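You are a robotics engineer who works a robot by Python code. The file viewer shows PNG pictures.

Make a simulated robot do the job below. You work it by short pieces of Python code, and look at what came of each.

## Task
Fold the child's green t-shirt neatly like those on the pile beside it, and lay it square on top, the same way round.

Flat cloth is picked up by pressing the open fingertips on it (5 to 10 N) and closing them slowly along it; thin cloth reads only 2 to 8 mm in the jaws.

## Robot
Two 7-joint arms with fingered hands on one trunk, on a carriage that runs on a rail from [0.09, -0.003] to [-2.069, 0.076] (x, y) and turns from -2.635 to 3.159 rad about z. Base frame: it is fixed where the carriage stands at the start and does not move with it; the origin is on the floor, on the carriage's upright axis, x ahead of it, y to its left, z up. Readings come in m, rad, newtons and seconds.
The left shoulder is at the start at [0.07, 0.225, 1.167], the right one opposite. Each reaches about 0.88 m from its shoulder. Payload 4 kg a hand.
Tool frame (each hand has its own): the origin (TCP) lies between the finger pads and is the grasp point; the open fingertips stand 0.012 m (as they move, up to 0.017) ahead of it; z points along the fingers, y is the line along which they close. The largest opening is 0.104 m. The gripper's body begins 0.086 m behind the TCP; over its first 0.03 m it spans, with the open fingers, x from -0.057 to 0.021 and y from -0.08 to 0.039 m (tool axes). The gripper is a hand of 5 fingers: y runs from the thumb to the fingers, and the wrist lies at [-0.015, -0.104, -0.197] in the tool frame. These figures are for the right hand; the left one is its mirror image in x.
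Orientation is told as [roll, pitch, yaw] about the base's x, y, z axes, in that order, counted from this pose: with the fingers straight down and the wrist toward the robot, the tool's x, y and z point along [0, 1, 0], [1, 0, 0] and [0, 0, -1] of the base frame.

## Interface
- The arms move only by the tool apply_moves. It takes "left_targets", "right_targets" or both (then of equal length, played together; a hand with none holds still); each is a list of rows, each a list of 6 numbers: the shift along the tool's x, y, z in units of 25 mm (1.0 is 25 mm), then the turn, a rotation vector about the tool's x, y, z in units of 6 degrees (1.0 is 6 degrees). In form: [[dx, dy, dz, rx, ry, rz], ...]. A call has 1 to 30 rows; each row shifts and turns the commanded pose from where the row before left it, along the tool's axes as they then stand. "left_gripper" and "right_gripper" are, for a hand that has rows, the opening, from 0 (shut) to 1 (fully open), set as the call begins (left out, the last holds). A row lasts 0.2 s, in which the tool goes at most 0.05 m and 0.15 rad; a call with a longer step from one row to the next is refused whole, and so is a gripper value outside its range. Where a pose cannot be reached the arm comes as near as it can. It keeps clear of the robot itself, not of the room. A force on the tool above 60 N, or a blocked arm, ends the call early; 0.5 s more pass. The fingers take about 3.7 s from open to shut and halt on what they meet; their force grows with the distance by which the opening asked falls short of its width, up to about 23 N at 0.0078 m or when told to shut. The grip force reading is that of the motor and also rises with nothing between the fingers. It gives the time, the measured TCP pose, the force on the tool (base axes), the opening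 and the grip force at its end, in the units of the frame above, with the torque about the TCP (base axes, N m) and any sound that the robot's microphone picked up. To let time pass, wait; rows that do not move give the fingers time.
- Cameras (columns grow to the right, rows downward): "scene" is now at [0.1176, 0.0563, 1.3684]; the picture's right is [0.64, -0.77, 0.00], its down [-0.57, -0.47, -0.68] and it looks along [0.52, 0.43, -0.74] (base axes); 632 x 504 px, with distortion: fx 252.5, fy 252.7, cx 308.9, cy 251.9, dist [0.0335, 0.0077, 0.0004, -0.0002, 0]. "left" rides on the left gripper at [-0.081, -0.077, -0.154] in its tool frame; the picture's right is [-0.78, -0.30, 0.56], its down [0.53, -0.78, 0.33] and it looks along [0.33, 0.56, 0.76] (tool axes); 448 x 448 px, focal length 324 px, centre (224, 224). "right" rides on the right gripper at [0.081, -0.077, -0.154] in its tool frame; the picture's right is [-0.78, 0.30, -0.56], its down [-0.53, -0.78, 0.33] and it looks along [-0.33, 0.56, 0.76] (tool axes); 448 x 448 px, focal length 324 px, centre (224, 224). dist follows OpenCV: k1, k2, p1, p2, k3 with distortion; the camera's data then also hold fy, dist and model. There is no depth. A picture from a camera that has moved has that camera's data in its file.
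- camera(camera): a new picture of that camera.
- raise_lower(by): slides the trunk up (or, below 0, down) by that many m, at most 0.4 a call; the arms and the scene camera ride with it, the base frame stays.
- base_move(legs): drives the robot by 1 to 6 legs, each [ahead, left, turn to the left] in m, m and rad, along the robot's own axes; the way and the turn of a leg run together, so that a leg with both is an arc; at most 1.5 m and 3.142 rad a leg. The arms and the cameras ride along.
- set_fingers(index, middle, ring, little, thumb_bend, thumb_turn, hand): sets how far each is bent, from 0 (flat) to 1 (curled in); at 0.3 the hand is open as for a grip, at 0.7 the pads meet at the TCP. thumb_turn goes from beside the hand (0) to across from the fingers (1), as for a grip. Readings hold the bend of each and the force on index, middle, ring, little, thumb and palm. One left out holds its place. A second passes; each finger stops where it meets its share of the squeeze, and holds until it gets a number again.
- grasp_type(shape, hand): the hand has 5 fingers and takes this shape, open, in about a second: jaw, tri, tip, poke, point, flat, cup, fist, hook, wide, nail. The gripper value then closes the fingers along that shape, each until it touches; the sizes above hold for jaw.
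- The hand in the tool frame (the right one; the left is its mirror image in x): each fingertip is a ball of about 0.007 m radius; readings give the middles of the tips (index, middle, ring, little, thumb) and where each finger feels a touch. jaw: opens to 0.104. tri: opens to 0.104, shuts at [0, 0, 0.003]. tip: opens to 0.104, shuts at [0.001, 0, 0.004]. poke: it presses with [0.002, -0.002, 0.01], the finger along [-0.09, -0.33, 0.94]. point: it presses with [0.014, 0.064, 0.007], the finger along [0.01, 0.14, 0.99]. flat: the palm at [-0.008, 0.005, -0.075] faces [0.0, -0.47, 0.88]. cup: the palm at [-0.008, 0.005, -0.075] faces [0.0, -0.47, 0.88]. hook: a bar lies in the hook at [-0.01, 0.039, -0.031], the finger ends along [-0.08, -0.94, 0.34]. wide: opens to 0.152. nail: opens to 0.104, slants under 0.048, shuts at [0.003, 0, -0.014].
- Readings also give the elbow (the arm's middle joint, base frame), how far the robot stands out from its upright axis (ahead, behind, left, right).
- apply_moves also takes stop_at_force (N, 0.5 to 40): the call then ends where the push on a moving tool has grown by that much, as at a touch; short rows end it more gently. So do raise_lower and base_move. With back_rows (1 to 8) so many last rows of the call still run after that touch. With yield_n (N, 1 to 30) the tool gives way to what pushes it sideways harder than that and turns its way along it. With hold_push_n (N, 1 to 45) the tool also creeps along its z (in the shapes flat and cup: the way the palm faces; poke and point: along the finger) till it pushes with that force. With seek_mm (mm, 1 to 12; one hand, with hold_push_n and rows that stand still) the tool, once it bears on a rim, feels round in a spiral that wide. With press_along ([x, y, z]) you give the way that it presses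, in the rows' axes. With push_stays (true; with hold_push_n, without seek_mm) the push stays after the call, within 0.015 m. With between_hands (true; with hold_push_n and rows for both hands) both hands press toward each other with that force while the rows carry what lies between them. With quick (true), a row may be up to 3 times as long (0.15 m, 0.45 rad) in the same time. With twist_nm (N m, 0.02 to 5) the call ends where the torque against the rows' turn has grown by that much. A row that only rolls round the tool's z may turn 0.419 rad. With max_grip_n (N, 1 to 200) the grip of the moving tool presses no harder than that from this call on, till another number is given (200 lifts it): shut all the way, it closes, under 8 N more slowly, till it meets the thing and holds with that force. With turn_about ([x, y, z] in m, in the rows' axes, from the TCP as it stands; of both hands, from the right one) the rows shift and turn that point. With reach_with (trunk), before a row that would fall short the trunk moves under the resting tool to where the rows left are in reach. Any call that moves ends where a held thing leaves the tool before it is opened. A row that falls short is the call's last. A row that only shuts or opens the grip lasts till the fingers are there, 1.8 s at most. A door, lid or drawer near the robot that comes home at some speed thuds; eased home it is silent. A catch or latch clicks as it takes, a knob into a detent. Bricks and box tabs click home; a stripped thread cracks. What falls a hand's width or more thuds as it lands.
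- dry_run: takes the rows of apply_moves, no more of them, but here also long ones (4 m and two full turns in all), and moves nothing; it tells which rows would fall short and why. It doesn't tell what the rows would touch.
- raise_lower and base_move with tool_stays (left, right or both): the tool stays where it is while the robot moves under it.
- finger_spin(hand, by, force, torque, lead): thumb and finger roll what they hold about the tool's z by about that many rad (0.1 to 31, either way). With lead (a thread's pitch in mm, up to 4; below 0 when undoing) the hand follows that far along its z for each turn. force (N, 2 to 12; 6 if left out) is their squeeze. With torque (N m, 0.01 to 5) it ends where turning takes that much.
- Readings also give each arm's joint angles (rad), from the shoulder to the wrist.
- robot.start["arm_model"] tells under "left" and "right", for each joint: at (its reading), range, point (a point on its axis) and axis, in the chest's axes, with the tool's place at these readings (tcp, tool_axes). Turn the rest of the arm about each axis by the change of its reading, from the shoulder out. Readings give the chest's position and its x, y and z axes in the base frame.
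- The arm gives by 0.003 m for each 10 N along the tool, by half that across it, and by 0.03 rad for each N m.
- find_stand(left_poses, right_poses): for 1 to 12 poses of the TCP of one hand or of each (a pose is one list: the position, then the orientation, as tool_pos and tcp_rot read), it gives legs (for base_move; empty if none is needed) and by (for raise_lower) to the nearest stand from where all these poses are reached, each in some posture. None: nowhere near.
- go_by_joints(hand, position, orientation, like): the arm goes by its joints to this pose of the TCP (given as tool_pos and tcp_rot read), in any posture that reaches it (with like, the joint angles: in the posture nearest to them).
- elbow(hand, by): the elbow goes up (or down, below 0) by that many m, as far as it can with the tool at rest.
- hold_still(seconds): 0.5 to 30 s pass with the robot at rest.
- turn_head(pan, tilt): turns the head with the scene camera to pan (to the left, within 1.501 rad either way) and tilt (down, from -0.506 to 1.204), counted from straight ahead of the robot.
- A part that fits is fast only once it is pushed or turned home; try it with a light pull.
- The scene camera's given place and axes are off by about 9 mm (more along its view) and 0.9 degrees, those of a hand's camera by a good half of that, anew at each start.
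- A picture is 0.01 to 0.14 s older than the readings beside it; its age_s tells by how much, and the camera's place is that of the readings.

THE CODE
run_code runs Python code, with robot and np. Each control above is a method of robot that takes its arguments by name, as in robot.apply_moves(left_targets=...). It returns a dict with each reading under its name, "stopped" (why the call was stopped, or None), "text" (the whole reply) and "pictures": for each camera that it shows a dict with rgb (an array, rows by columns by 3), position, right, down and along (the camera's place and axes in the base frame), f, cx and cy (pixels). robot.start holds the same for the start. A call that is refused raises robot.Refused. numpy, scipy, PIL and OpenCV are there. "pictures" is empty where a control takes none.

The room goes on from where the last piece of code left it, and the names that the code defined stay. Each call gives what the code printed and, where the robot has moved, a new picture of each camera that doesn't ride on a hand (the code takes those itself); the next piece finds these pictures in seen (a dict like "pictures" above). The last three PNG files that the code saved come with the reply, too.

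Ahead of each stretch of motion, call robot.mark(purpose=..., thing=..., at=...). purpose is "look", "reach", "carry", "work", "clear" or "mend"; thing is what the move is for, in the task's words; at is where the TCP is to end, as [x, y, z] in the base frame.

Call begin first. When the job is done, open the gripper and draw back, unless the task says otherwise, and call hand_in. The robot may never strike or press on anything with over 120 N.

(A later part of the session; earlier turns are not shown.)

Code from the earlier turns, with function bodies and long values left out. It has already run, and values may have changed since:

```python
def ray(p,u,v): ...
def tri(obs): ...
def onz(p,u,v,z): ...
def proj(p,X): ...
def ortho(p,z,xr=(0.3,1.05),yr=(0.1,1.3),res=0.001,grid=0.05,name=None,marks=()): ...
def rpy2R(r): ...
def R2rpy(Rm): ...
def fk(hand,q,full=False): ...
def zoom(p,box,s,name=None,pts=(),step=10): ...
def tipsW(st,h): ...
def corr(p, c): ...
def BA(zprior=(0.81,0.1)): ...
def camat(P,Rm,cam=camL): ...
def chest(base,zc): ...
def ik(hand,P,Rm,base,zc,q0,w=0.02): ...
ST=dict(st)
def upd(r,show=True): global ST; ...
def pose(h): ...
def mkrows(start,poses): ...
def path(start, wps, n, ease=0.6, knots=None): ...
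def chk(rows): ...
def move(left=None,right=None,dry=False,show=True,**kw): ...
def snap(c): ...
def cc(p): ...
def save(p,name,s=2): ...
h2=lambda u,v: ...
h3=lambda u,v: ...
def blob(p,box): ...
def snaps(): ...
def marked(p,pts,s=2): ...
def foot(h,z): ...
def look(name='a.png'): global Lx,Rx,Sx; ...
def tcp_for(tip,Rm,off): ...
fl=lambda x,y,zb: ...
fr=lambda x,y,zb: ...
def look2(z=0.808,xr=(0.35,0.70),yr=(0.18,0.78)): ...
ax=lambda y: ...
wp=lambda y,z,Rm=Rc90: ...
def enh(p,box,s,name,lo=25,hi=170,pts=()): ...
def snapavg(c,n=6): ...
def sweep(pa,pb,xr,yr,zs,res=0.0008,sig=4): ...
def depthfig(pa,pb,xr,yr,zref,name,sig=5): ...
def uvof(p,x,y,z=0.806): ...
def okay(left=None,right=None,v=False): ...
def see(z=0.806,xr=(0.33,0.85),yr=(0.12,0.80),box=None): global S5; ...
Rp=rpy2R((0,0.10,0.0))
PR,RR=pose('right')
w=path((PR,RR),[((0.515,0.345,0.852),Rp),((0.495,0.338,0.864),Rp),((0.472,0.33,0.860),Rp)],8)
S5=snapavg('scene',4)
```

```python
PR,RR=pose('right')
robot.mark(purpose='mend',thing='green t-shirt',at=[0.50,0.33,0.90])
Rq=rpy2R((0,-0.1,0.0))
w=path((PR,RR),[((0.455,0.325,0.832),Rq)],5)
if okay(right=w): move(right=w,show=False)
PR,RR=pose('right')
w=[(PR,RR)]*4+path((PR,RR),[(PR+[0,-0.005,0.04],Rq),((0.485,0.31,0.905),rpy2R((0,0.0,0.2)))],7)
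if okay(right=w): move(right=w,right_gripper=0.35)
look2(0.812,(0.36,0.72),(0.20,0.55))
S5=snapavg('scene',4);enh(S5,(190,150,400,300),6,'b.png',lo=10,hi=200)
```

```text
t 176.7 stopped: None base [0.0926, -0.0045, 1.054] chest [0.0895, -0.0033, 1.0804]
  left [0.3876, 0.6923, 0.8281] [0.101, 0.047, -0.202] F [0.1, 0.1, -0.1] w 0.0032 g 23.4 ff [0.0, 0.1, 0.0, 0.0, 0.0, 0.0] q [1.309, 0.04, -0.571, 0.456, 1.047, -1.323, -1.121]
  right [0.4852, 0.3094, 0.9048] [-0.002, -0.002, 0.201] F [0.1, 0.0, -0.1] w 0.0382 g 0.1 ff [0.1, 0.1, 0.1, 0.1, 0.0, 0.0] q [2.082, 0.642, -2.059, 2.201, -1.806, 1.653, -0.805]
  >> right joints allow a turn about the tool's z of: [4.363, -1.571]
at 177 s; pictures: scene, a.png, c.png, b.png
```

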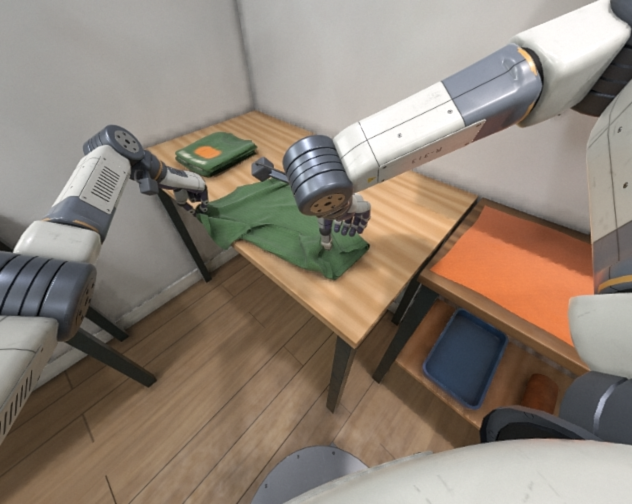

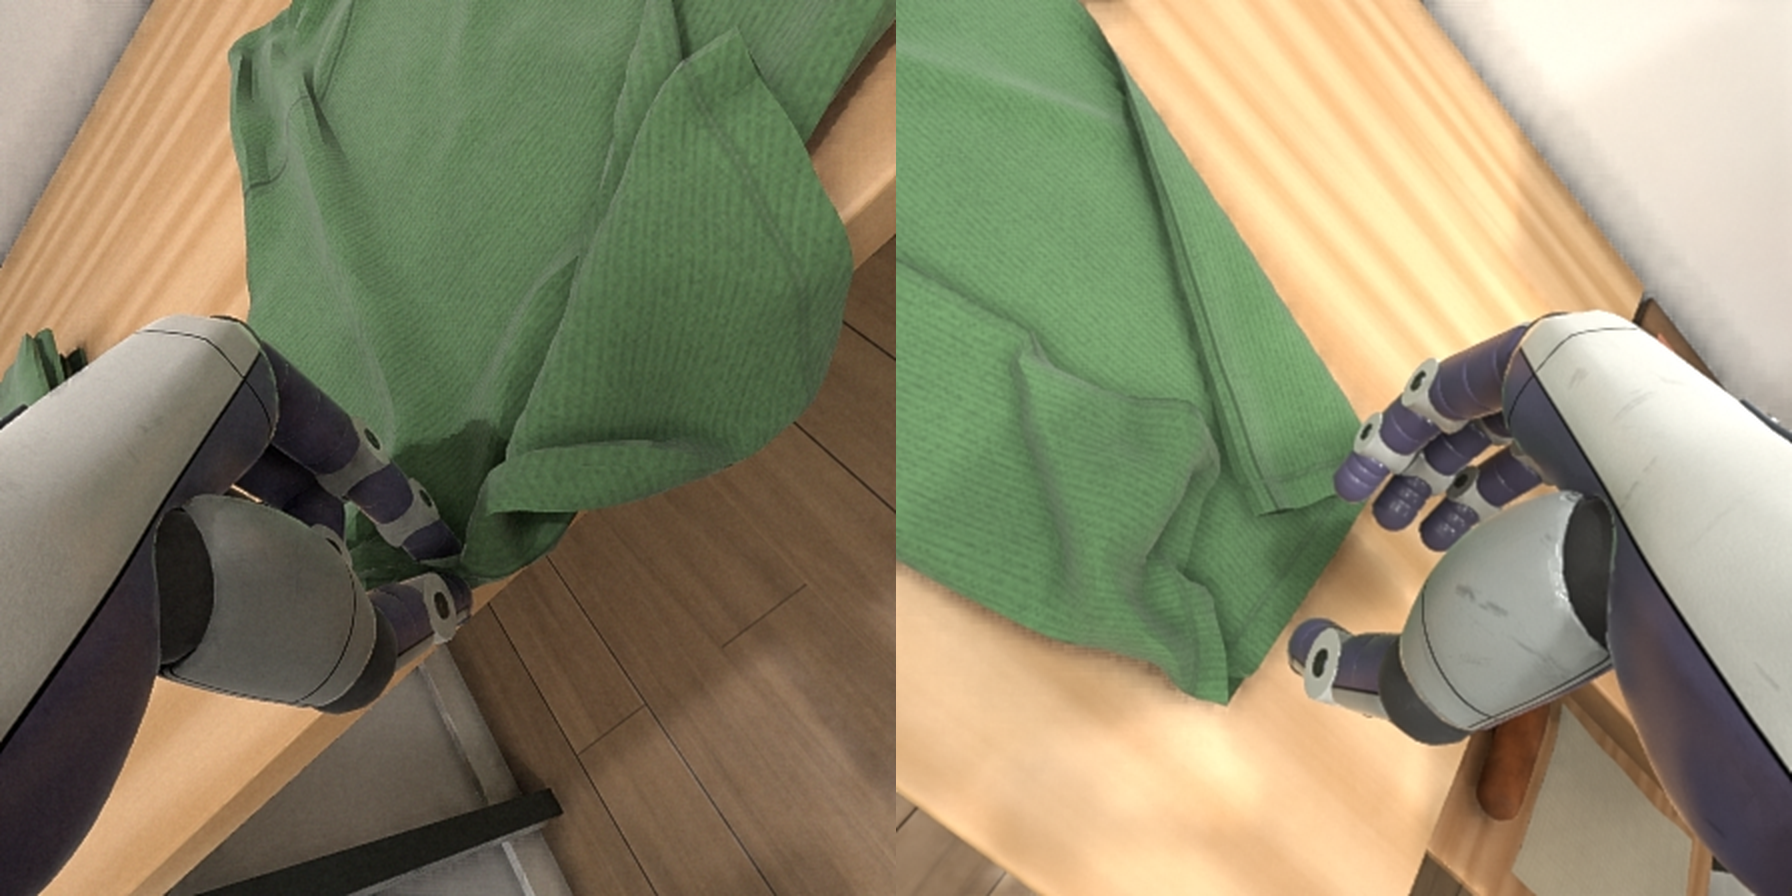

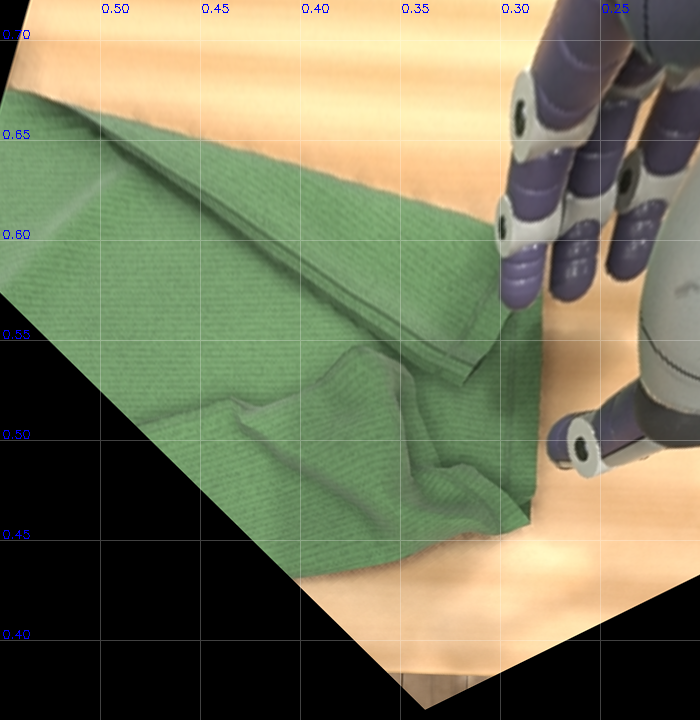

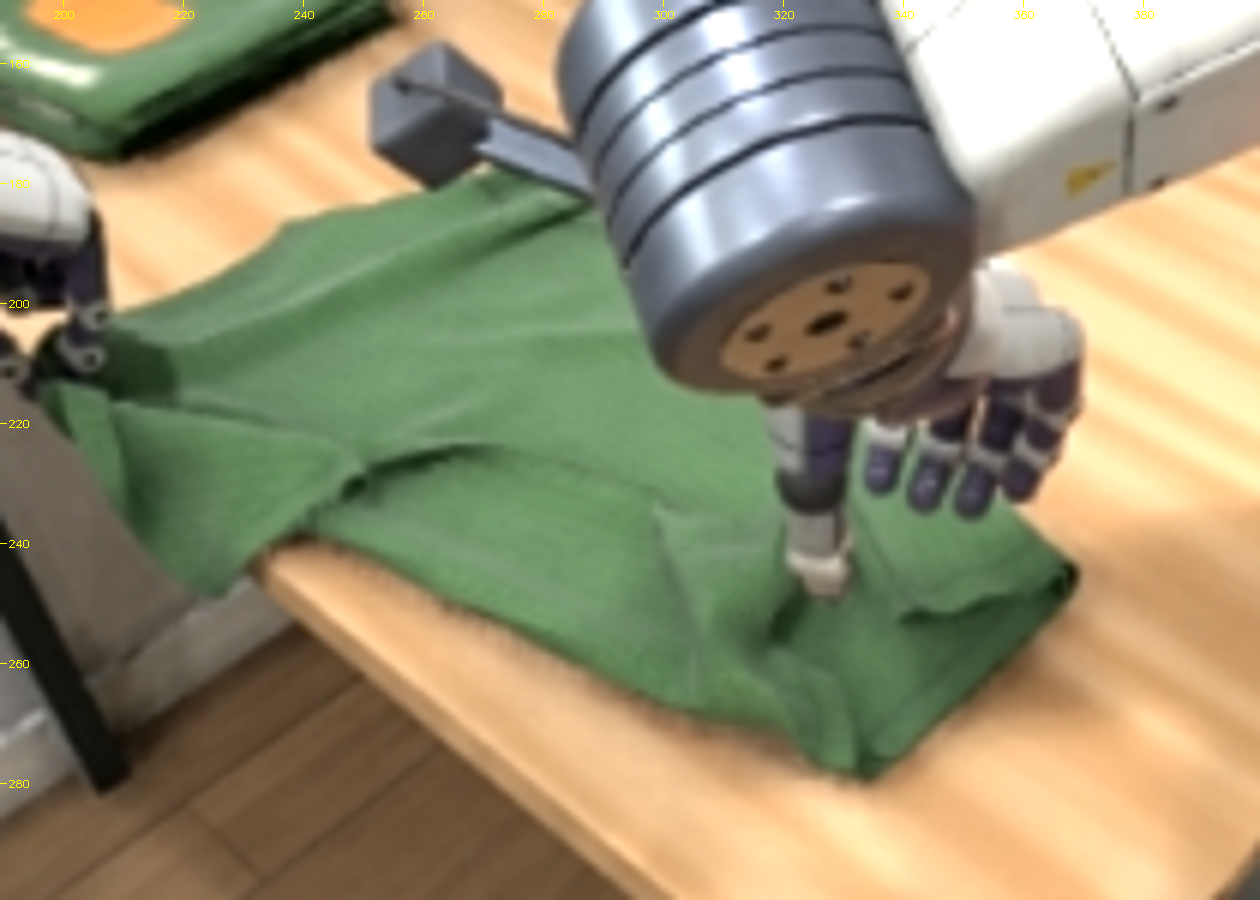

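```python
R5=snapavg('right',6)
enh(R5,(30,150,220,365),5,'a.png',lo=30,hi=150)
print(cc(R5)['position'],cc(S5)['position'])
ortho(cc(S5),0.812,xr=(0.36,0.72),yr=(0.20,0.55),res=0.0005,name='b.png')
```

```text
[0.392  0.3729 1.057 ] [0.1783 0.1035 1.2693]
at 177 s; pictures: a.png, b.png
```

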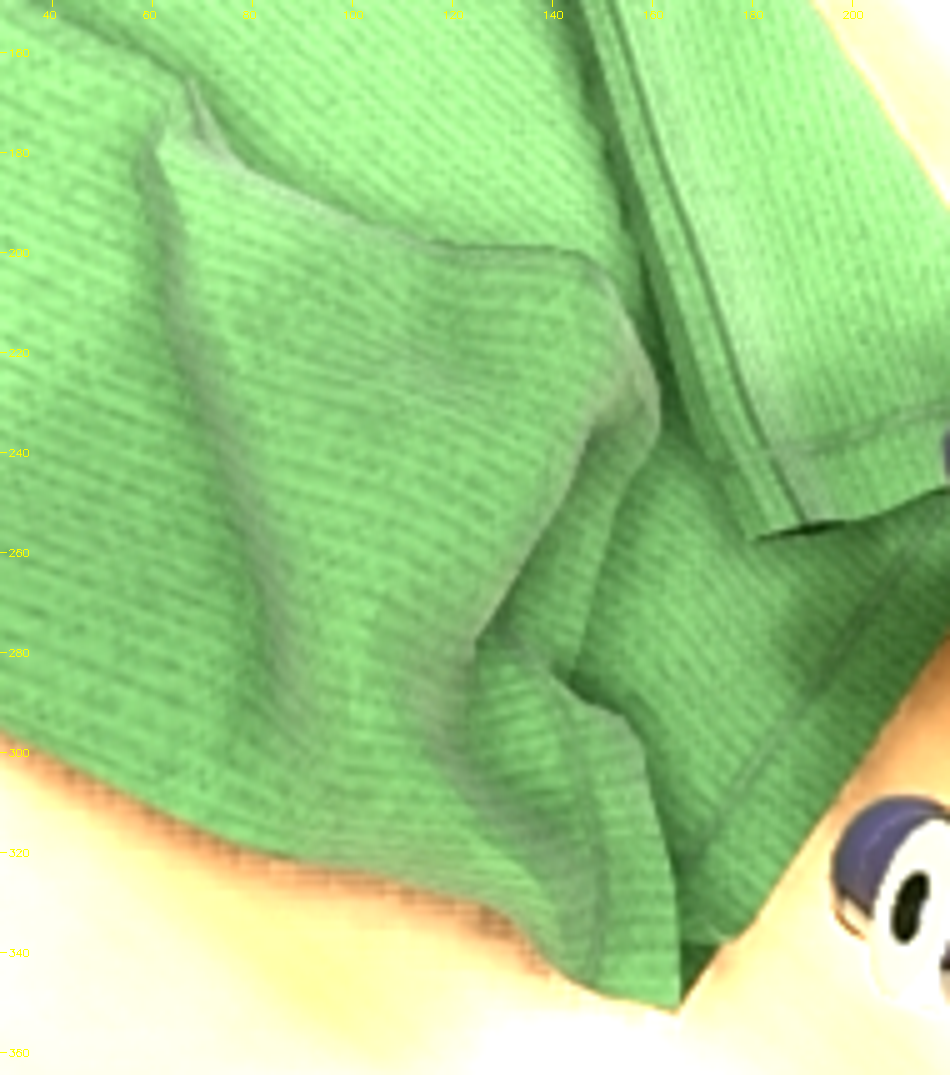

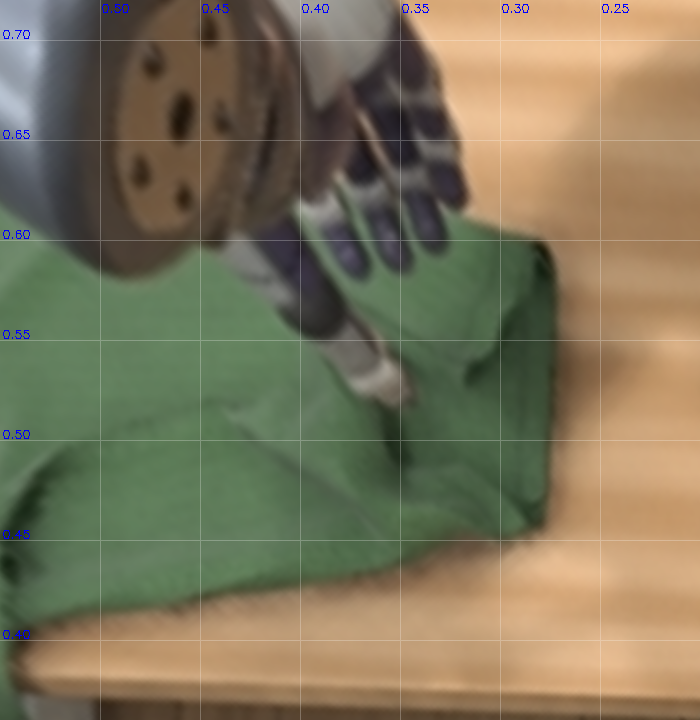

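```python
PR,RR=pose('right')
robot.mark(purpose='mend',thing='green t-shirt',at=[0.516,0.352,0.8205])
Rp=rpy2R((0,-0.10,1.5))
w=path((PR,RR),[((0.512,0.345,0.875),rpy2R((0,-0.08,1.35))),((0.516,0.351,0.85),Rp)],13,ease=0.4)
if okay(right=w): move(right=w,right_gripper=0.43)
print(tipsW(ST,'right'))
look2(0.815,(0.40,0.66),(0.24,0.50))
enh(Rx,(80,140,320,400),4,'b.png',lo=20,hi=150,pts=[proj(cc(Rx),t+[0,0,-0.036]) for t in tipsW(ST,'right')])
```

```text
t 180.0 stopped: None base [0.0926, -0.0045, 1.054] chest [0.0896, -0.0034, 1.0792]
  left [0.3878, 0.6922, 0.8282] [0.101, 0.047, -0.202] F [0.0, 0.1, 0.1] w 0.0032 g 22.3 ff [0.0, 0.0, 0.0, 0.0, 0.0, 0.1] q [1.309, 0.04, -0.571, 0.457, 1.047, -1.325, -1.119]
  right [0.5161, 0.3509, 0.8497] [0.004, -0.101, 1.494] F [0.0, -0.1, 0.3] w 0.0445 g 0.0 ff [0.1, 0.0, 0.1, 0.0, 0.0, 0.0] q [1.925, 1.07, -2.138, 2.154, -2.185, 0.712, -2.185]
  >> right joints allow a turn about the tool's z of: [5.76, -0.349]
[[0.512  0.3805 0.8494]
 [0.5302 0.3793 0.8488]
 [0.5467 0.3787 0.8521]
 [0.5609 0.3783 0.8649]
 [0.5137 0.3212 0.8435]]
at 180 s; pictures: scene, a.png, c.png, b.png
```

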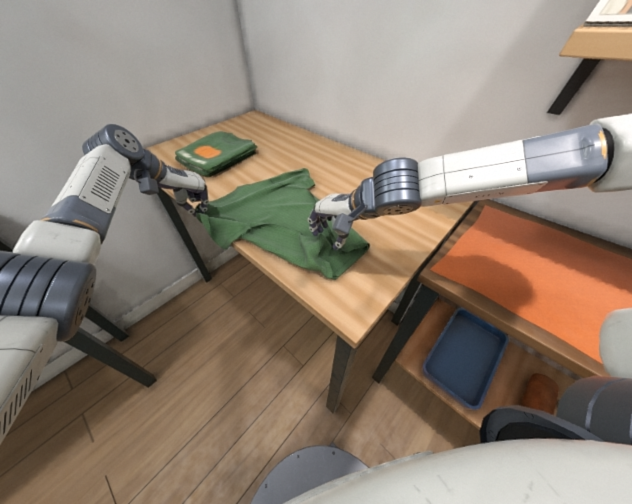

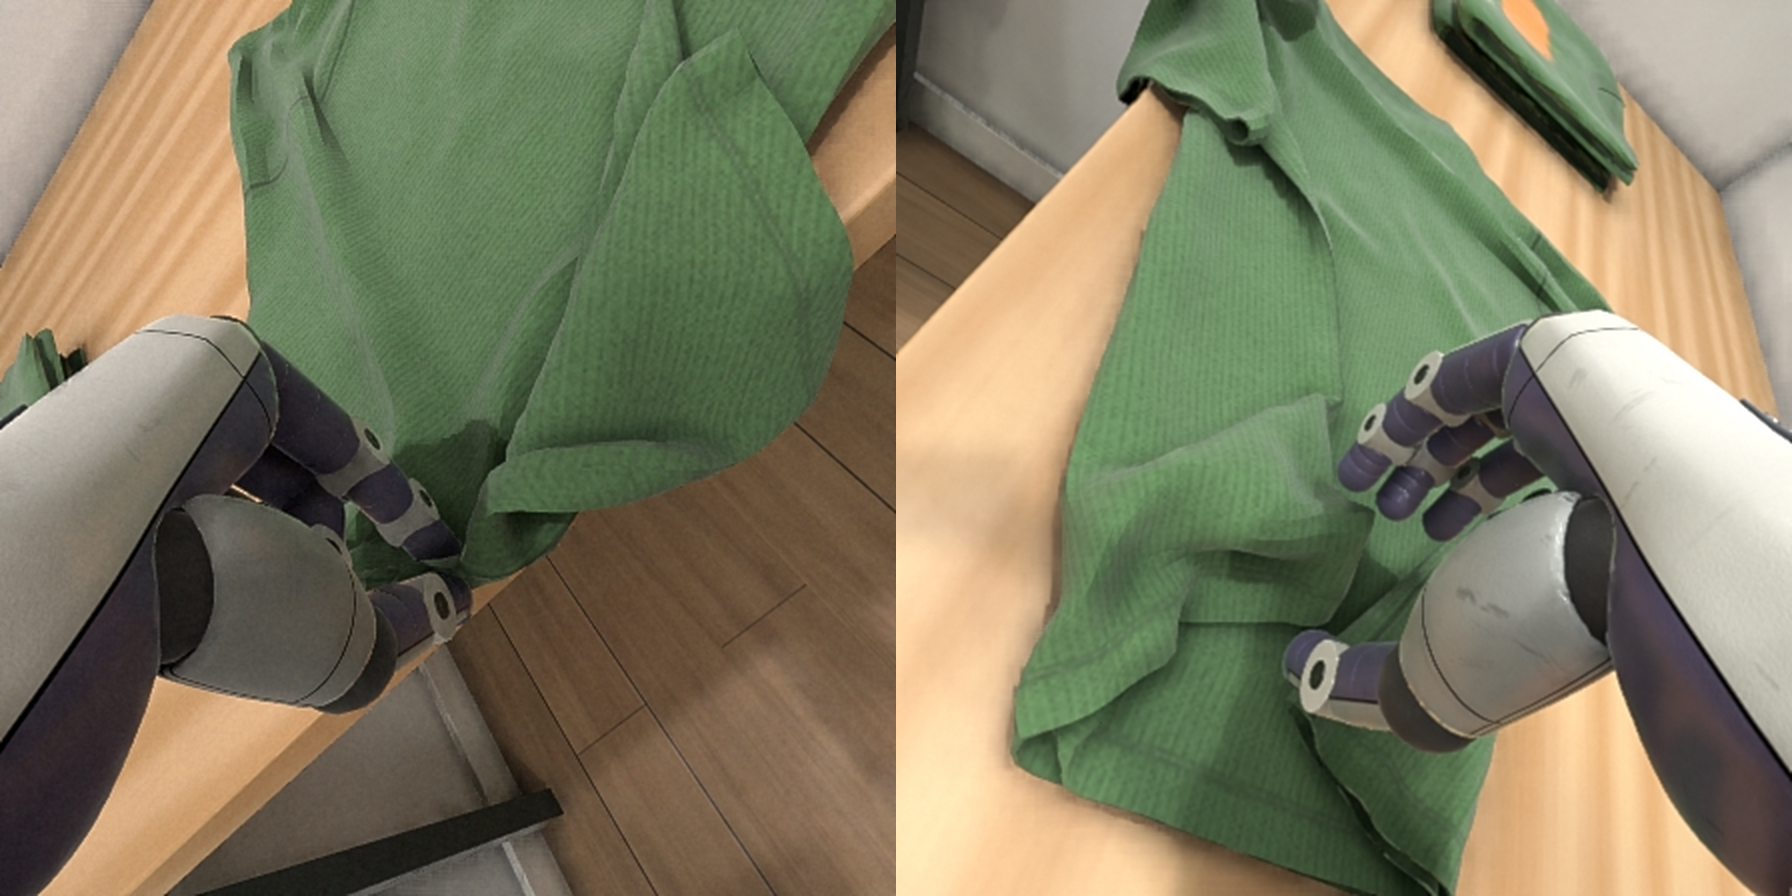

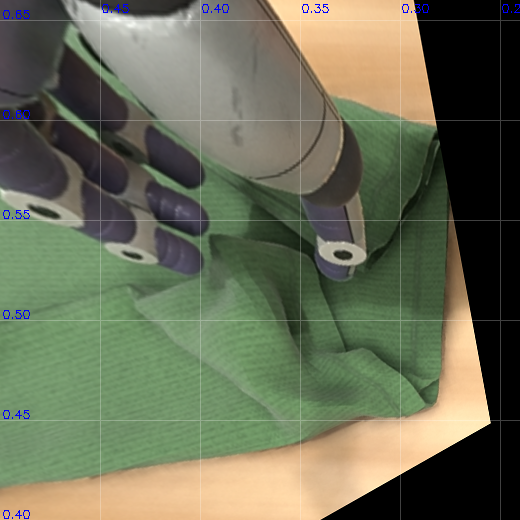

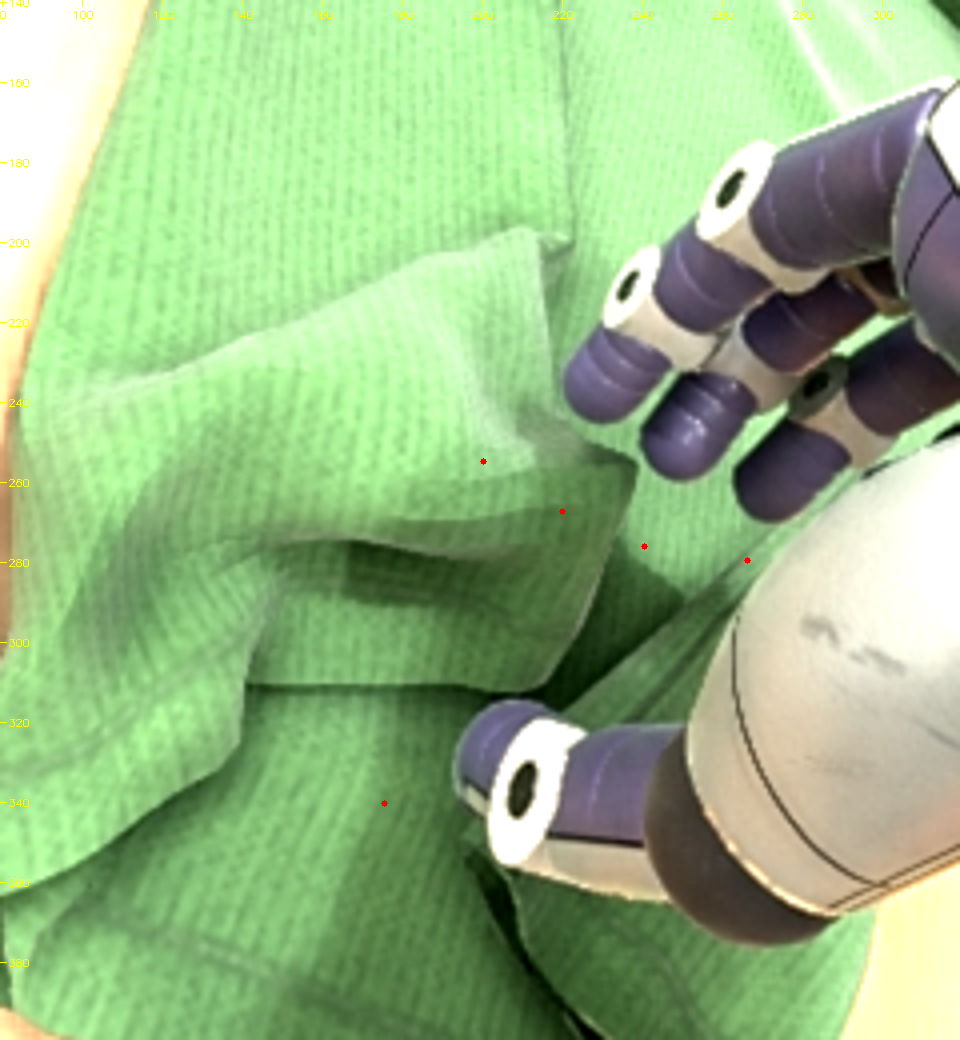

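```python
PR,RR=pose('right')
robot.mark(purpose='mend',thing='green t-shirt',at=[0.514,0.357,0.8205])
Rp=rpy2R((0,-0.08,1.5))
w=path((PR,RR),[((0.514,0.357,0.8205),Rp)],5)
move(right=w,right_gripper=0.52,show=False)
print(tipsW(ST,'right'),ST['right_contact_force'])
w=[((0.514,0.357,0.8205),Rp)]*11
move(right=w,right_gripper=0.0)
PR,RR=pose('right')
w=path((PR,RR),[((0.508,0.345,0.85),Rp),((0.495,0.325,0.868),rpy2R((0,-0.08,1.4)))],6)
move(right=w)
look2(0.815,(0.38,0.66),(0.22,0.50))
S5=snapavg('scene',4);enh(S5,(190,150,400,300),6,'b.png',lo=10,hi=200)
```

```text
[[0.5095 0.3914 0.8187]
 [0.5269 0.3897 0.8187]
 [0.5434 0.389  0.8232]
 [0.559  0.3895 0.8357]
 [0.5112 0.3226 0.814 ]] [-0.1, -0.2, 0.0]
t 184.0 stopped: None base [0.0926, -0.0045, 1.054] chest [0.0896, -0.0033, 1.0792]
  left [0.3876, 0.6923, 0.8281] [0.101, 0.047, -0.202] F [0.2, 0.2, 0.1] w 0.0032 g 23.3 ff [0.0, 0.0, 0.1, 0.0, 0.1, 0.0] q [1.309, 0.04, -0.571, 0.457, 1.047, -1.325, -1.119]
  right [0.5136, 0.3569, 0.8204] [0.002, -0.075, 1.494] F [-0.2, 0.1, 0.4] w 0.0 g 19.9 ff [0.0, 0.0, 0.1, 0.0, 0.1, 0.0] q [1.848, 1.023, -2.136, 2.114, -2.25, 0.698, -2.138]
  >> right joints allow a turn about the tool's z of: [5.76, -0.349]
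t 185.6 stopped: None base [0.0926, -0.0045, 1.054] chest [0.0896, -0.0034, 1.0792]
  left [0.3878, 0.692, 0.8283] [0.099, 0.047, -0.202] F [0.5, -1.0, 0.0] w 0.0032 g 23.3 ff [0.1, 0.0, 0.1, 0.0, 0.1, 0.1] q [1.309, 0.04, -0.571, 0.457, 1.047, -1.325, -1.117]
  right [0.496, 0.3253, 0.8688] [-0.004, -0.084, 1.4] F [-0.3, 1.2, -0.2] w 0.0 g 23.1 ff [0.0, 0.0, 0.0, 0.0, 0.1, 0.0] q [1.948, 1.1, -2.084, 2.29, -2.22, 0.892, -2.033]
  >> right joints allow a turn about the tool's z of: [5.585, -0.524]
at 186 s; pictures: scene, a.png, c.png, b.png
```

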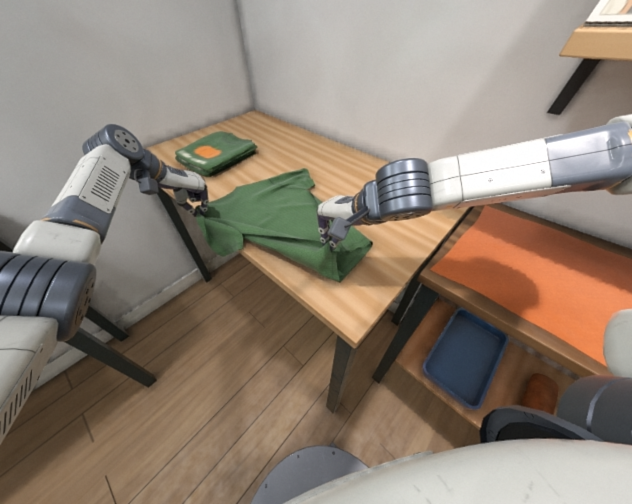

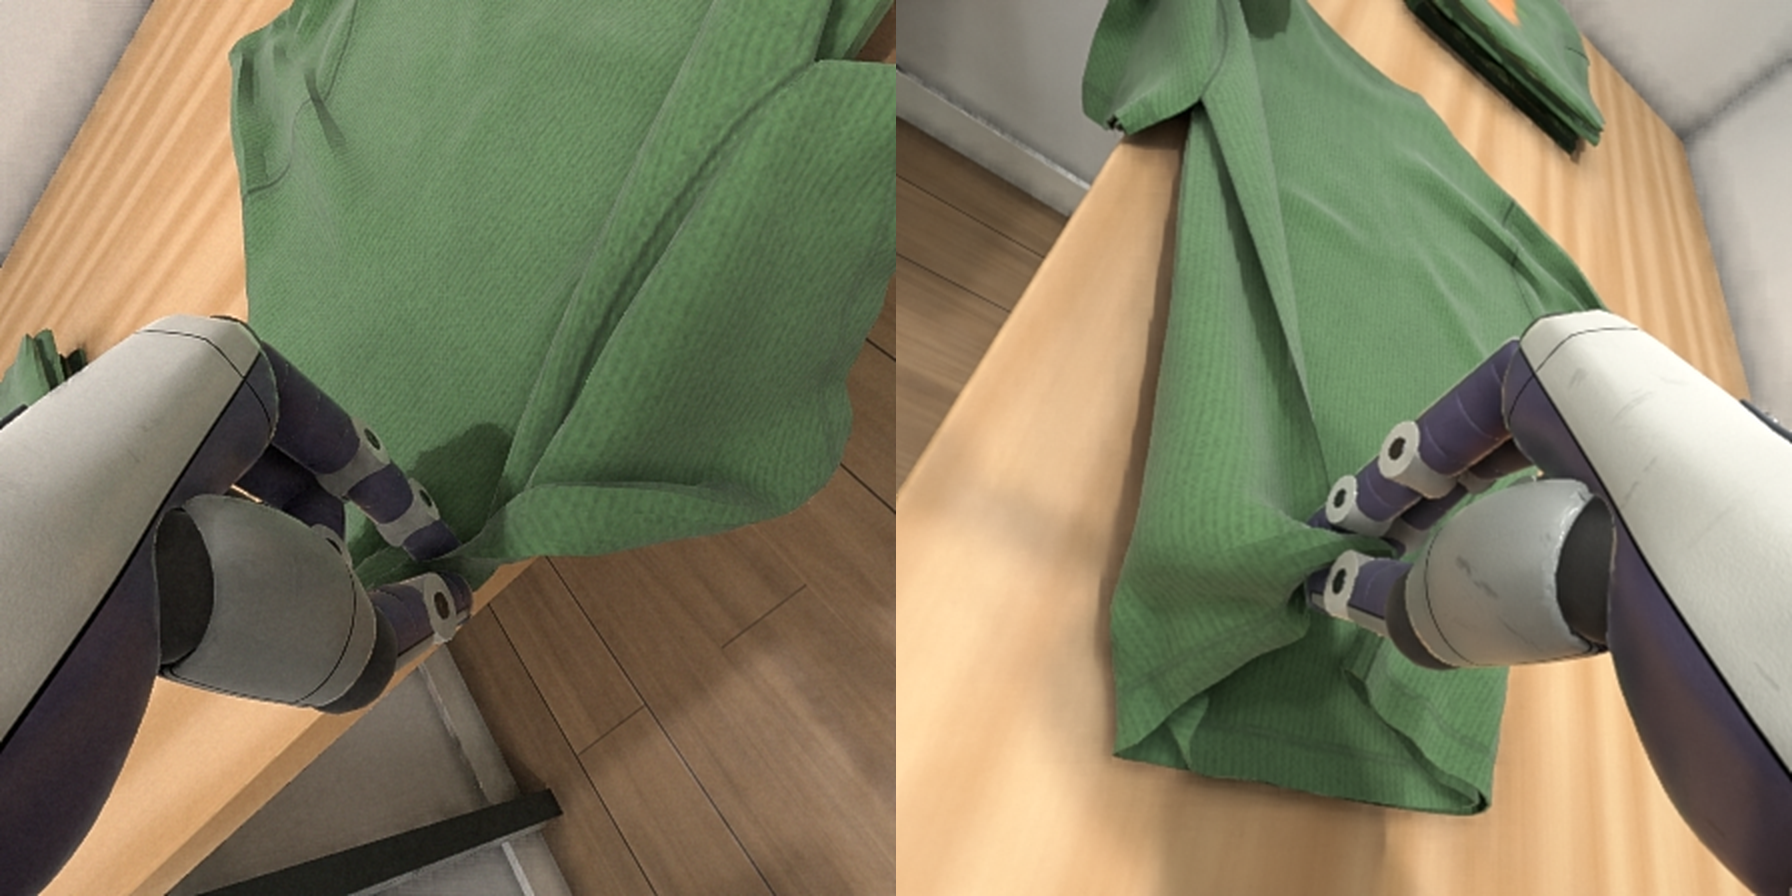

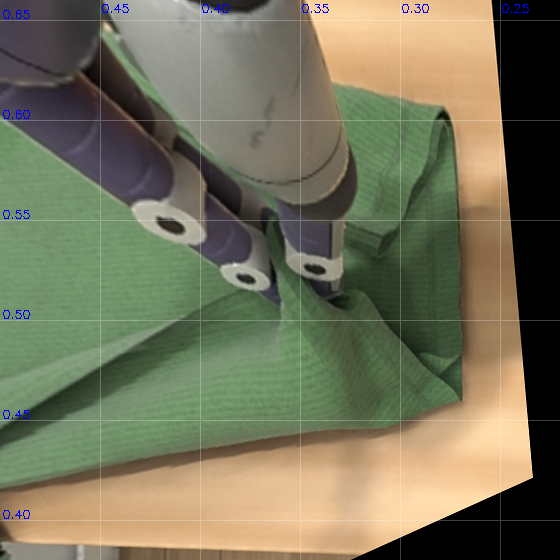

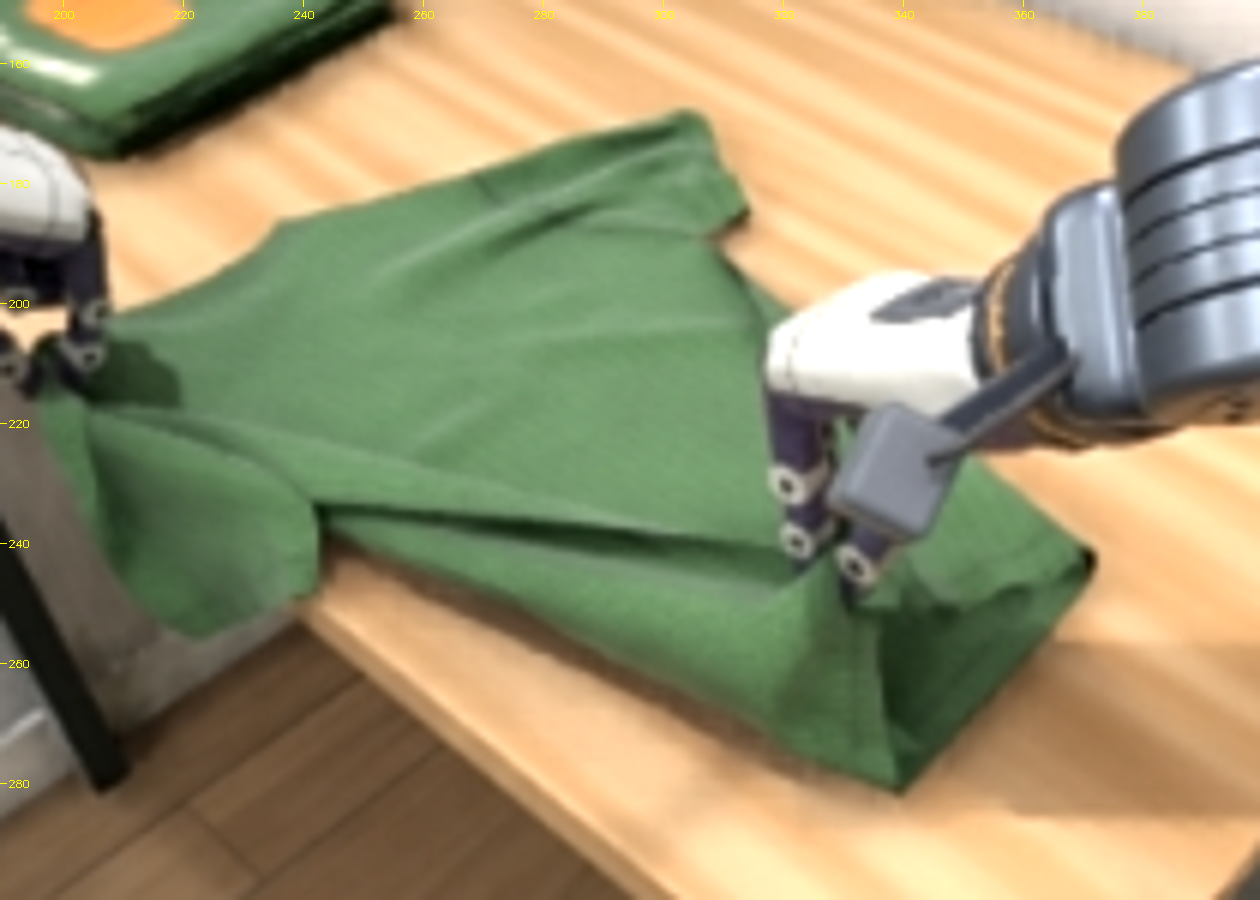

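```python
PR,RR=pose('right')
for yw in (1.4,1.2,1.0):
    Rq=rpy2R((0,-0.08,yw))
    w=path((PR,RR),[((0.46,0.33,0.915),rpy2R((0,-0.08,(1.4+yw)/2))),((0.42,0.325,0.91),Rq),((0.385,0.315,0.875),Rq)],10)
    okay(right=w,v=True)
```

```text
ok
    ok
    ok
at 186 s; pictures: scene
```

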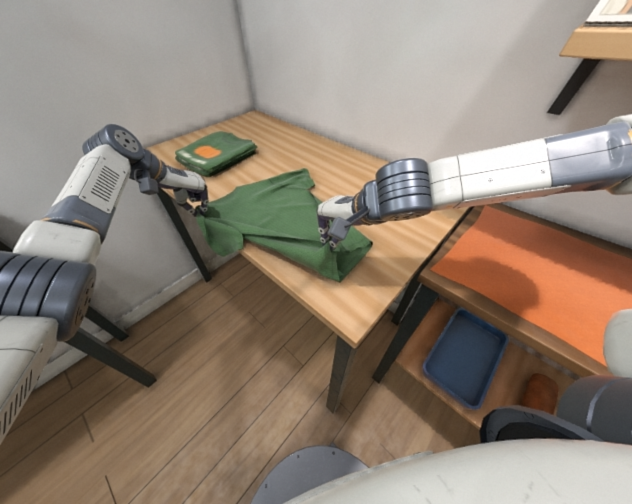

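```python
robot.mark(purpose='mend',thing='green t-shirt',at=[0.40,0.32,0.895])
Rq=rpy2R((0,-0.08,1.35))
w=path((PR,RR),[((0.468,0.332,0.92),RR),((0.43,0.33,0.92),Rq),((0.40,0.32,0.895),Rq)],10)
move(right=w)
look2(0.808,(0.33,0.66),(0.22,0.50))
S5=snapavg('scene',4);enh(S5,(190,150,400,300),6,'b.png',lo=10,hi=200)
```

```text
t 188.9 stopped: None base [0.0926, -0.0045, 1.054] chest [0.0897, -0.0033, 1.08]
  left [0.3878, 0.6921, 0.8281] [0.101, 0.047, -0.202] F [0.2, -0.7, 0.1] w 0.0032 g 22.9 ff [0.1, 0.0, 0.0, 0.0, 0.0, 0.0] q [1.309, 0.04, -0.571, 0.456, 1.047, -1.323, -1.119]
  right [0.3998, 0.3194, 0.8949] [0.007, -0.08, 1.358] F [0.0, 0.7, -0.4] w 0.0 g 23.2 ff [0.1, 0.0, 0.0, 0.0, 0.1, 0.1] q [1.986, 0.852, -2.002, 2.45, -2.239, 1.131, -1.637]
  >> right joints allow a turn about the tool's z of: [5.236, -0.698]
at 189 s; pictures: scene, a.png, c.png, b.png
```

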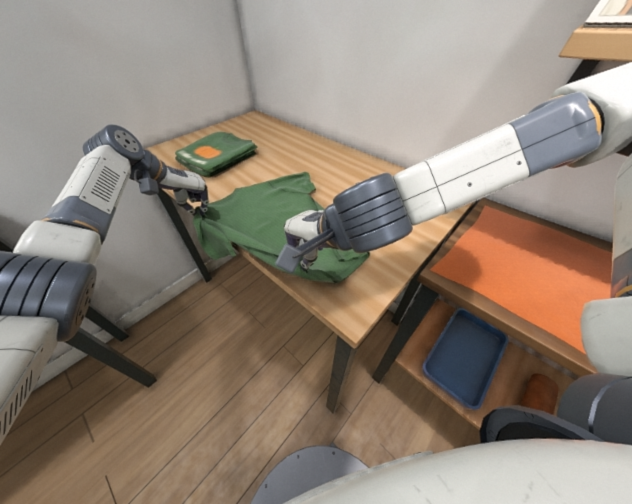

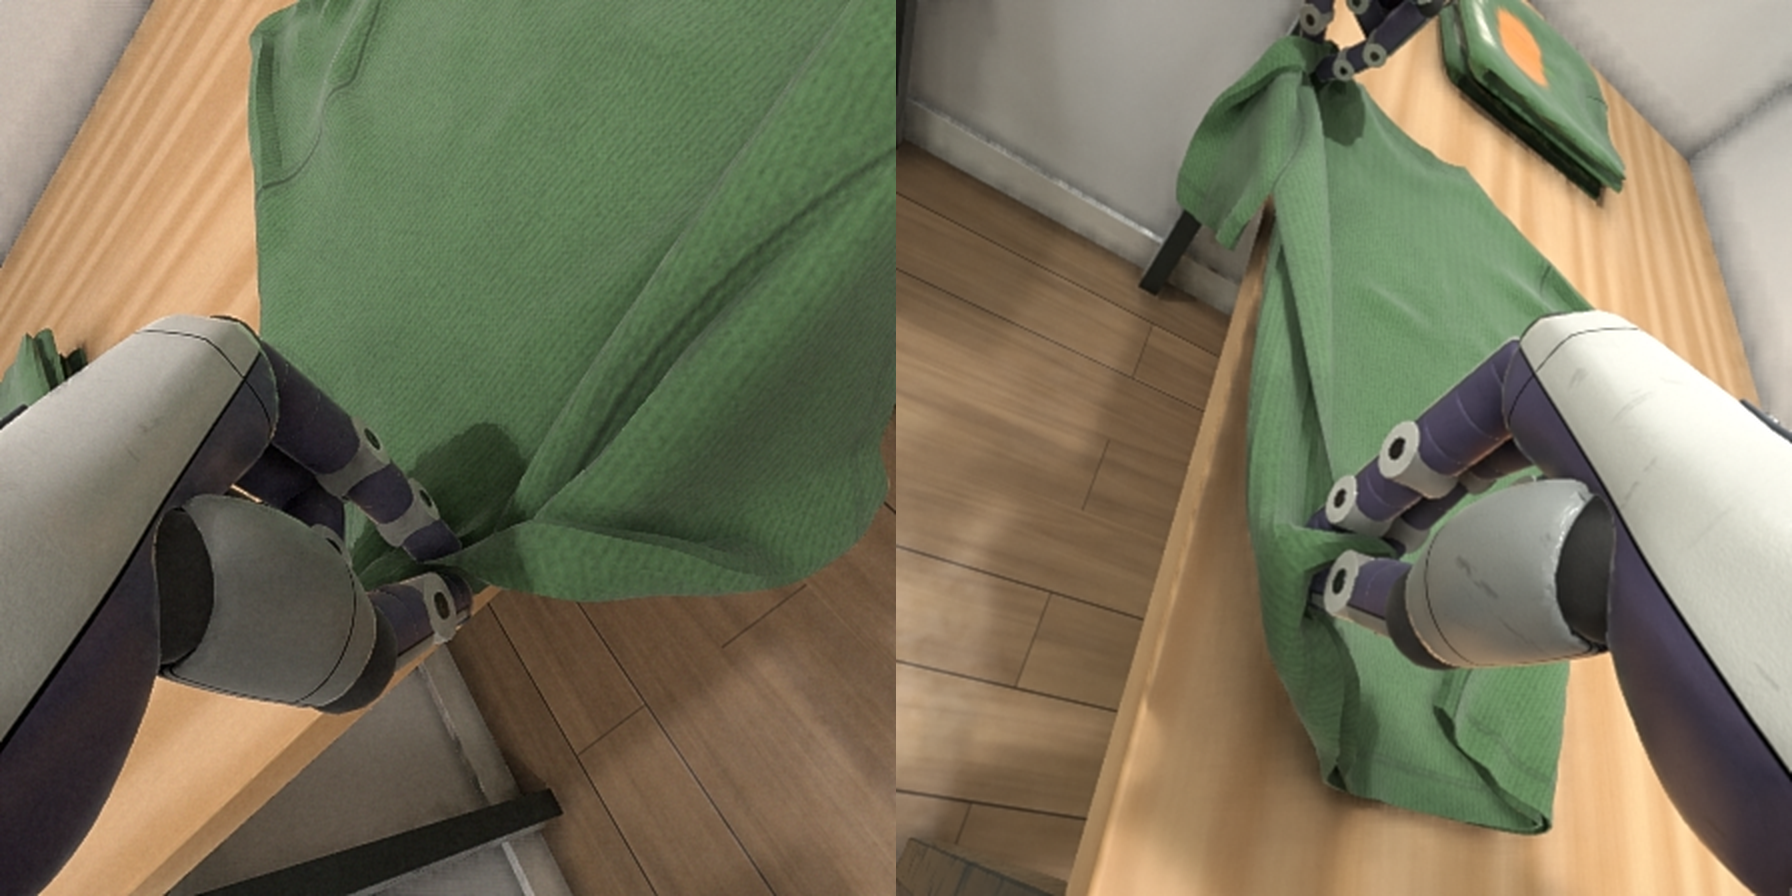

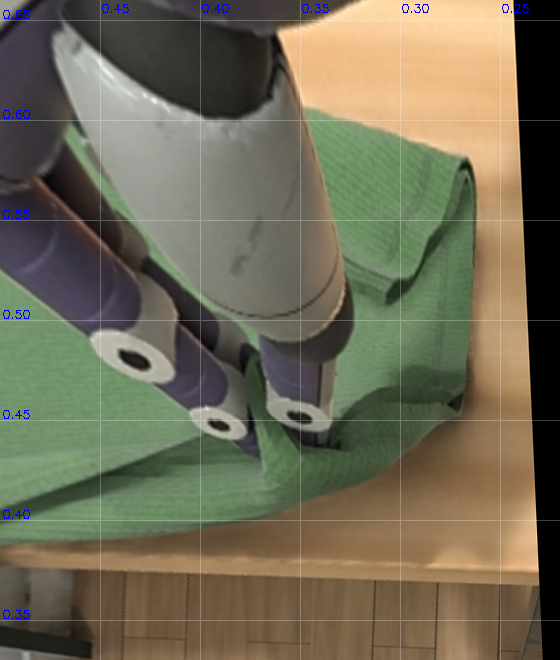

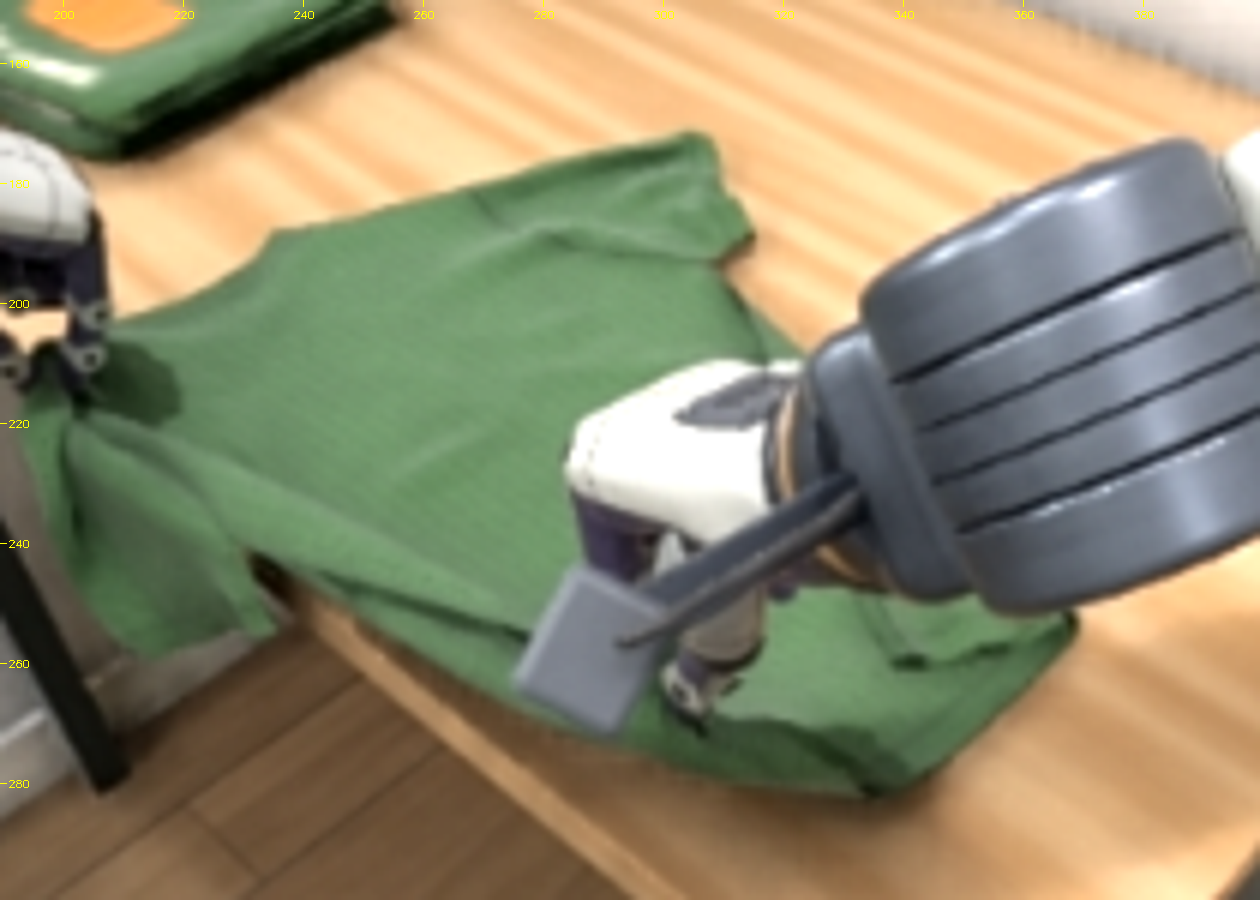

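```python
ortho(cc(S5),0.806,xr=(0.30,0.85),yr=(0.15,0.80),res=0.0006,name='b.png')
ortho(cc(Lx),0.806,xr=(0.30,0.85),yr=(0.15,0.80),res=0.0006,name='a.png')
print(ST['stands out'])
PL,RL=pose('left');PR,RR=pose('right')
ql=np.array(ST['left_joint angles']);qr=np.array(ST['right_joint angles'])
for hd in (1.05,0.85,0.65,0.45,0.3,0.15):
    ql,e1,e2=ik('left',PL,RL,(0.09,-0.003,hd),1.08,ql);qr,e3,e4=ik('right',PR,RR,(0.09,-0.003,hd),1.08,qr)
    print(hd,ql.round(2),round(e1,4),qr.round(2),round(e3,4))
    if hd<0.5:
        for P,yw in(((0.575,0.58,0.813),-0.4),((0.74,0.487,0.813),-0.7),((0.74,0.487,0.813),-0.5),((0.62,0.27,0.815),-0.8)):
            q,e1,e2=ik('left',P,rpy2R((0,0,yw)),(0.09,-0.003,hd),1.08,ql);print('    ',P,yw,q.round(2),round(e1,4))
```

```text
[0.81, 1.21, 2.17, 0.54]
1.05 [ 1.3   0.05 -0.57  0.48  1.05 -1.33 -1.11] 0.0 [ 1.99  0.85 -2.    2.45 -2.24  1.13 -1.64] 0.0
0.85 [ 1.08  0.39 -0.48  0.94  1.05 -1.44 -0.91] 0.0 [ 1.94  0.59 -1.93  2.29 -2.2   1.03 -1.7 ] 0.0
0.65 [ 0.88  0.67 -0.32  1.2   1.11 -1.48 -0.82] 0.0 [ 1.9   0.36 -1.88  2.13 -2.14  0.94 -1.8 ] 0.0
0.45 [ 0.57  0.92 -0.05  1.38  1.21 -1.48 -0.77] 0.0 [ 1.88  0.14 -1.84  1.97 -2.07  0.86 -1.93] 0.0
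     (0.575, 0.58, 0.813) -0.4 [ 0.95  0.51 -0.31  1.03  1.06 -1.47 -0.81] 0.0
     (0.74, 0.487, 0.813) -0.7 [ 1.41  0.07 -0.36  0.12  0.98 -1.19 -1.29] 0.0198
     (0.74, 0.487, 0.813) -0.5 [ 1.41  0.06 -0.37  0.13  0.94 -1.12 -1.1 ] 0.0108
     (0.62, 0.27, 0.815) -0.8 [ 0.85  0.18 -0.56  1.44  0.98 -1.54 -0.55] 0.0
0.3 [ 0.22  0.99  0.35  1.46  1.23 -1.51 -0.78] 0.0 [ 1.86 -0.02 -1.8   1.85 -2.01  0.8  -2.04] 0.0
     (0.575, 0.58, 0.813) -0.4 [ 0.76  0.64 -0.06  1.2   1.03 -1.55 -0.79] 0.0
     (0.74, 0.487, 0.813) -0.7 [ 1.4   0.23 -0.14  0.13  0.8  -1.3  -1.3 ] 0.0049
     (0.74, 0.487, 0.813) -0.5 [ 1.24  0.26 -0.18  0.46  0.79 -1.32 -0.99] 0.0001
     (0.62, 0.27, 0.815) -0.8 [ 0.72  0.26 -0.35  1.6   0.91 -1.64 -0.54] 0.0
0.15 [-0.05  0.92  0.78  1.51  1.17 -1.62 -0.84] 0.0 [ 1.85 -0.17 -1.77  1.73 -1.93  0.76 -2.18] 0.0
     (0.575, 0.58, 0.813) -0.4 [ 0.56  0.72  0.24  1.32  1.   -1.63 -0.8 ] 0.0
     (0.74, 0.487, 0.813) -0.7 [ 1.14  0.4   0.07  0.59  0.7  -1.52 -1.18] 0.0001
     (0.74, 0.487, 0.813) -0.5 [ 1.03  0.4   0.06  0.8   0.68 -1.49 -0.92] 0.0001
     (0.62, 0.27, 0.815) -0.8 [ 0.58  0.3  -0.09  1.74  0.84 -1.76 -0.57] 0.0
at 189 s; pictures: b.png, a.png
```

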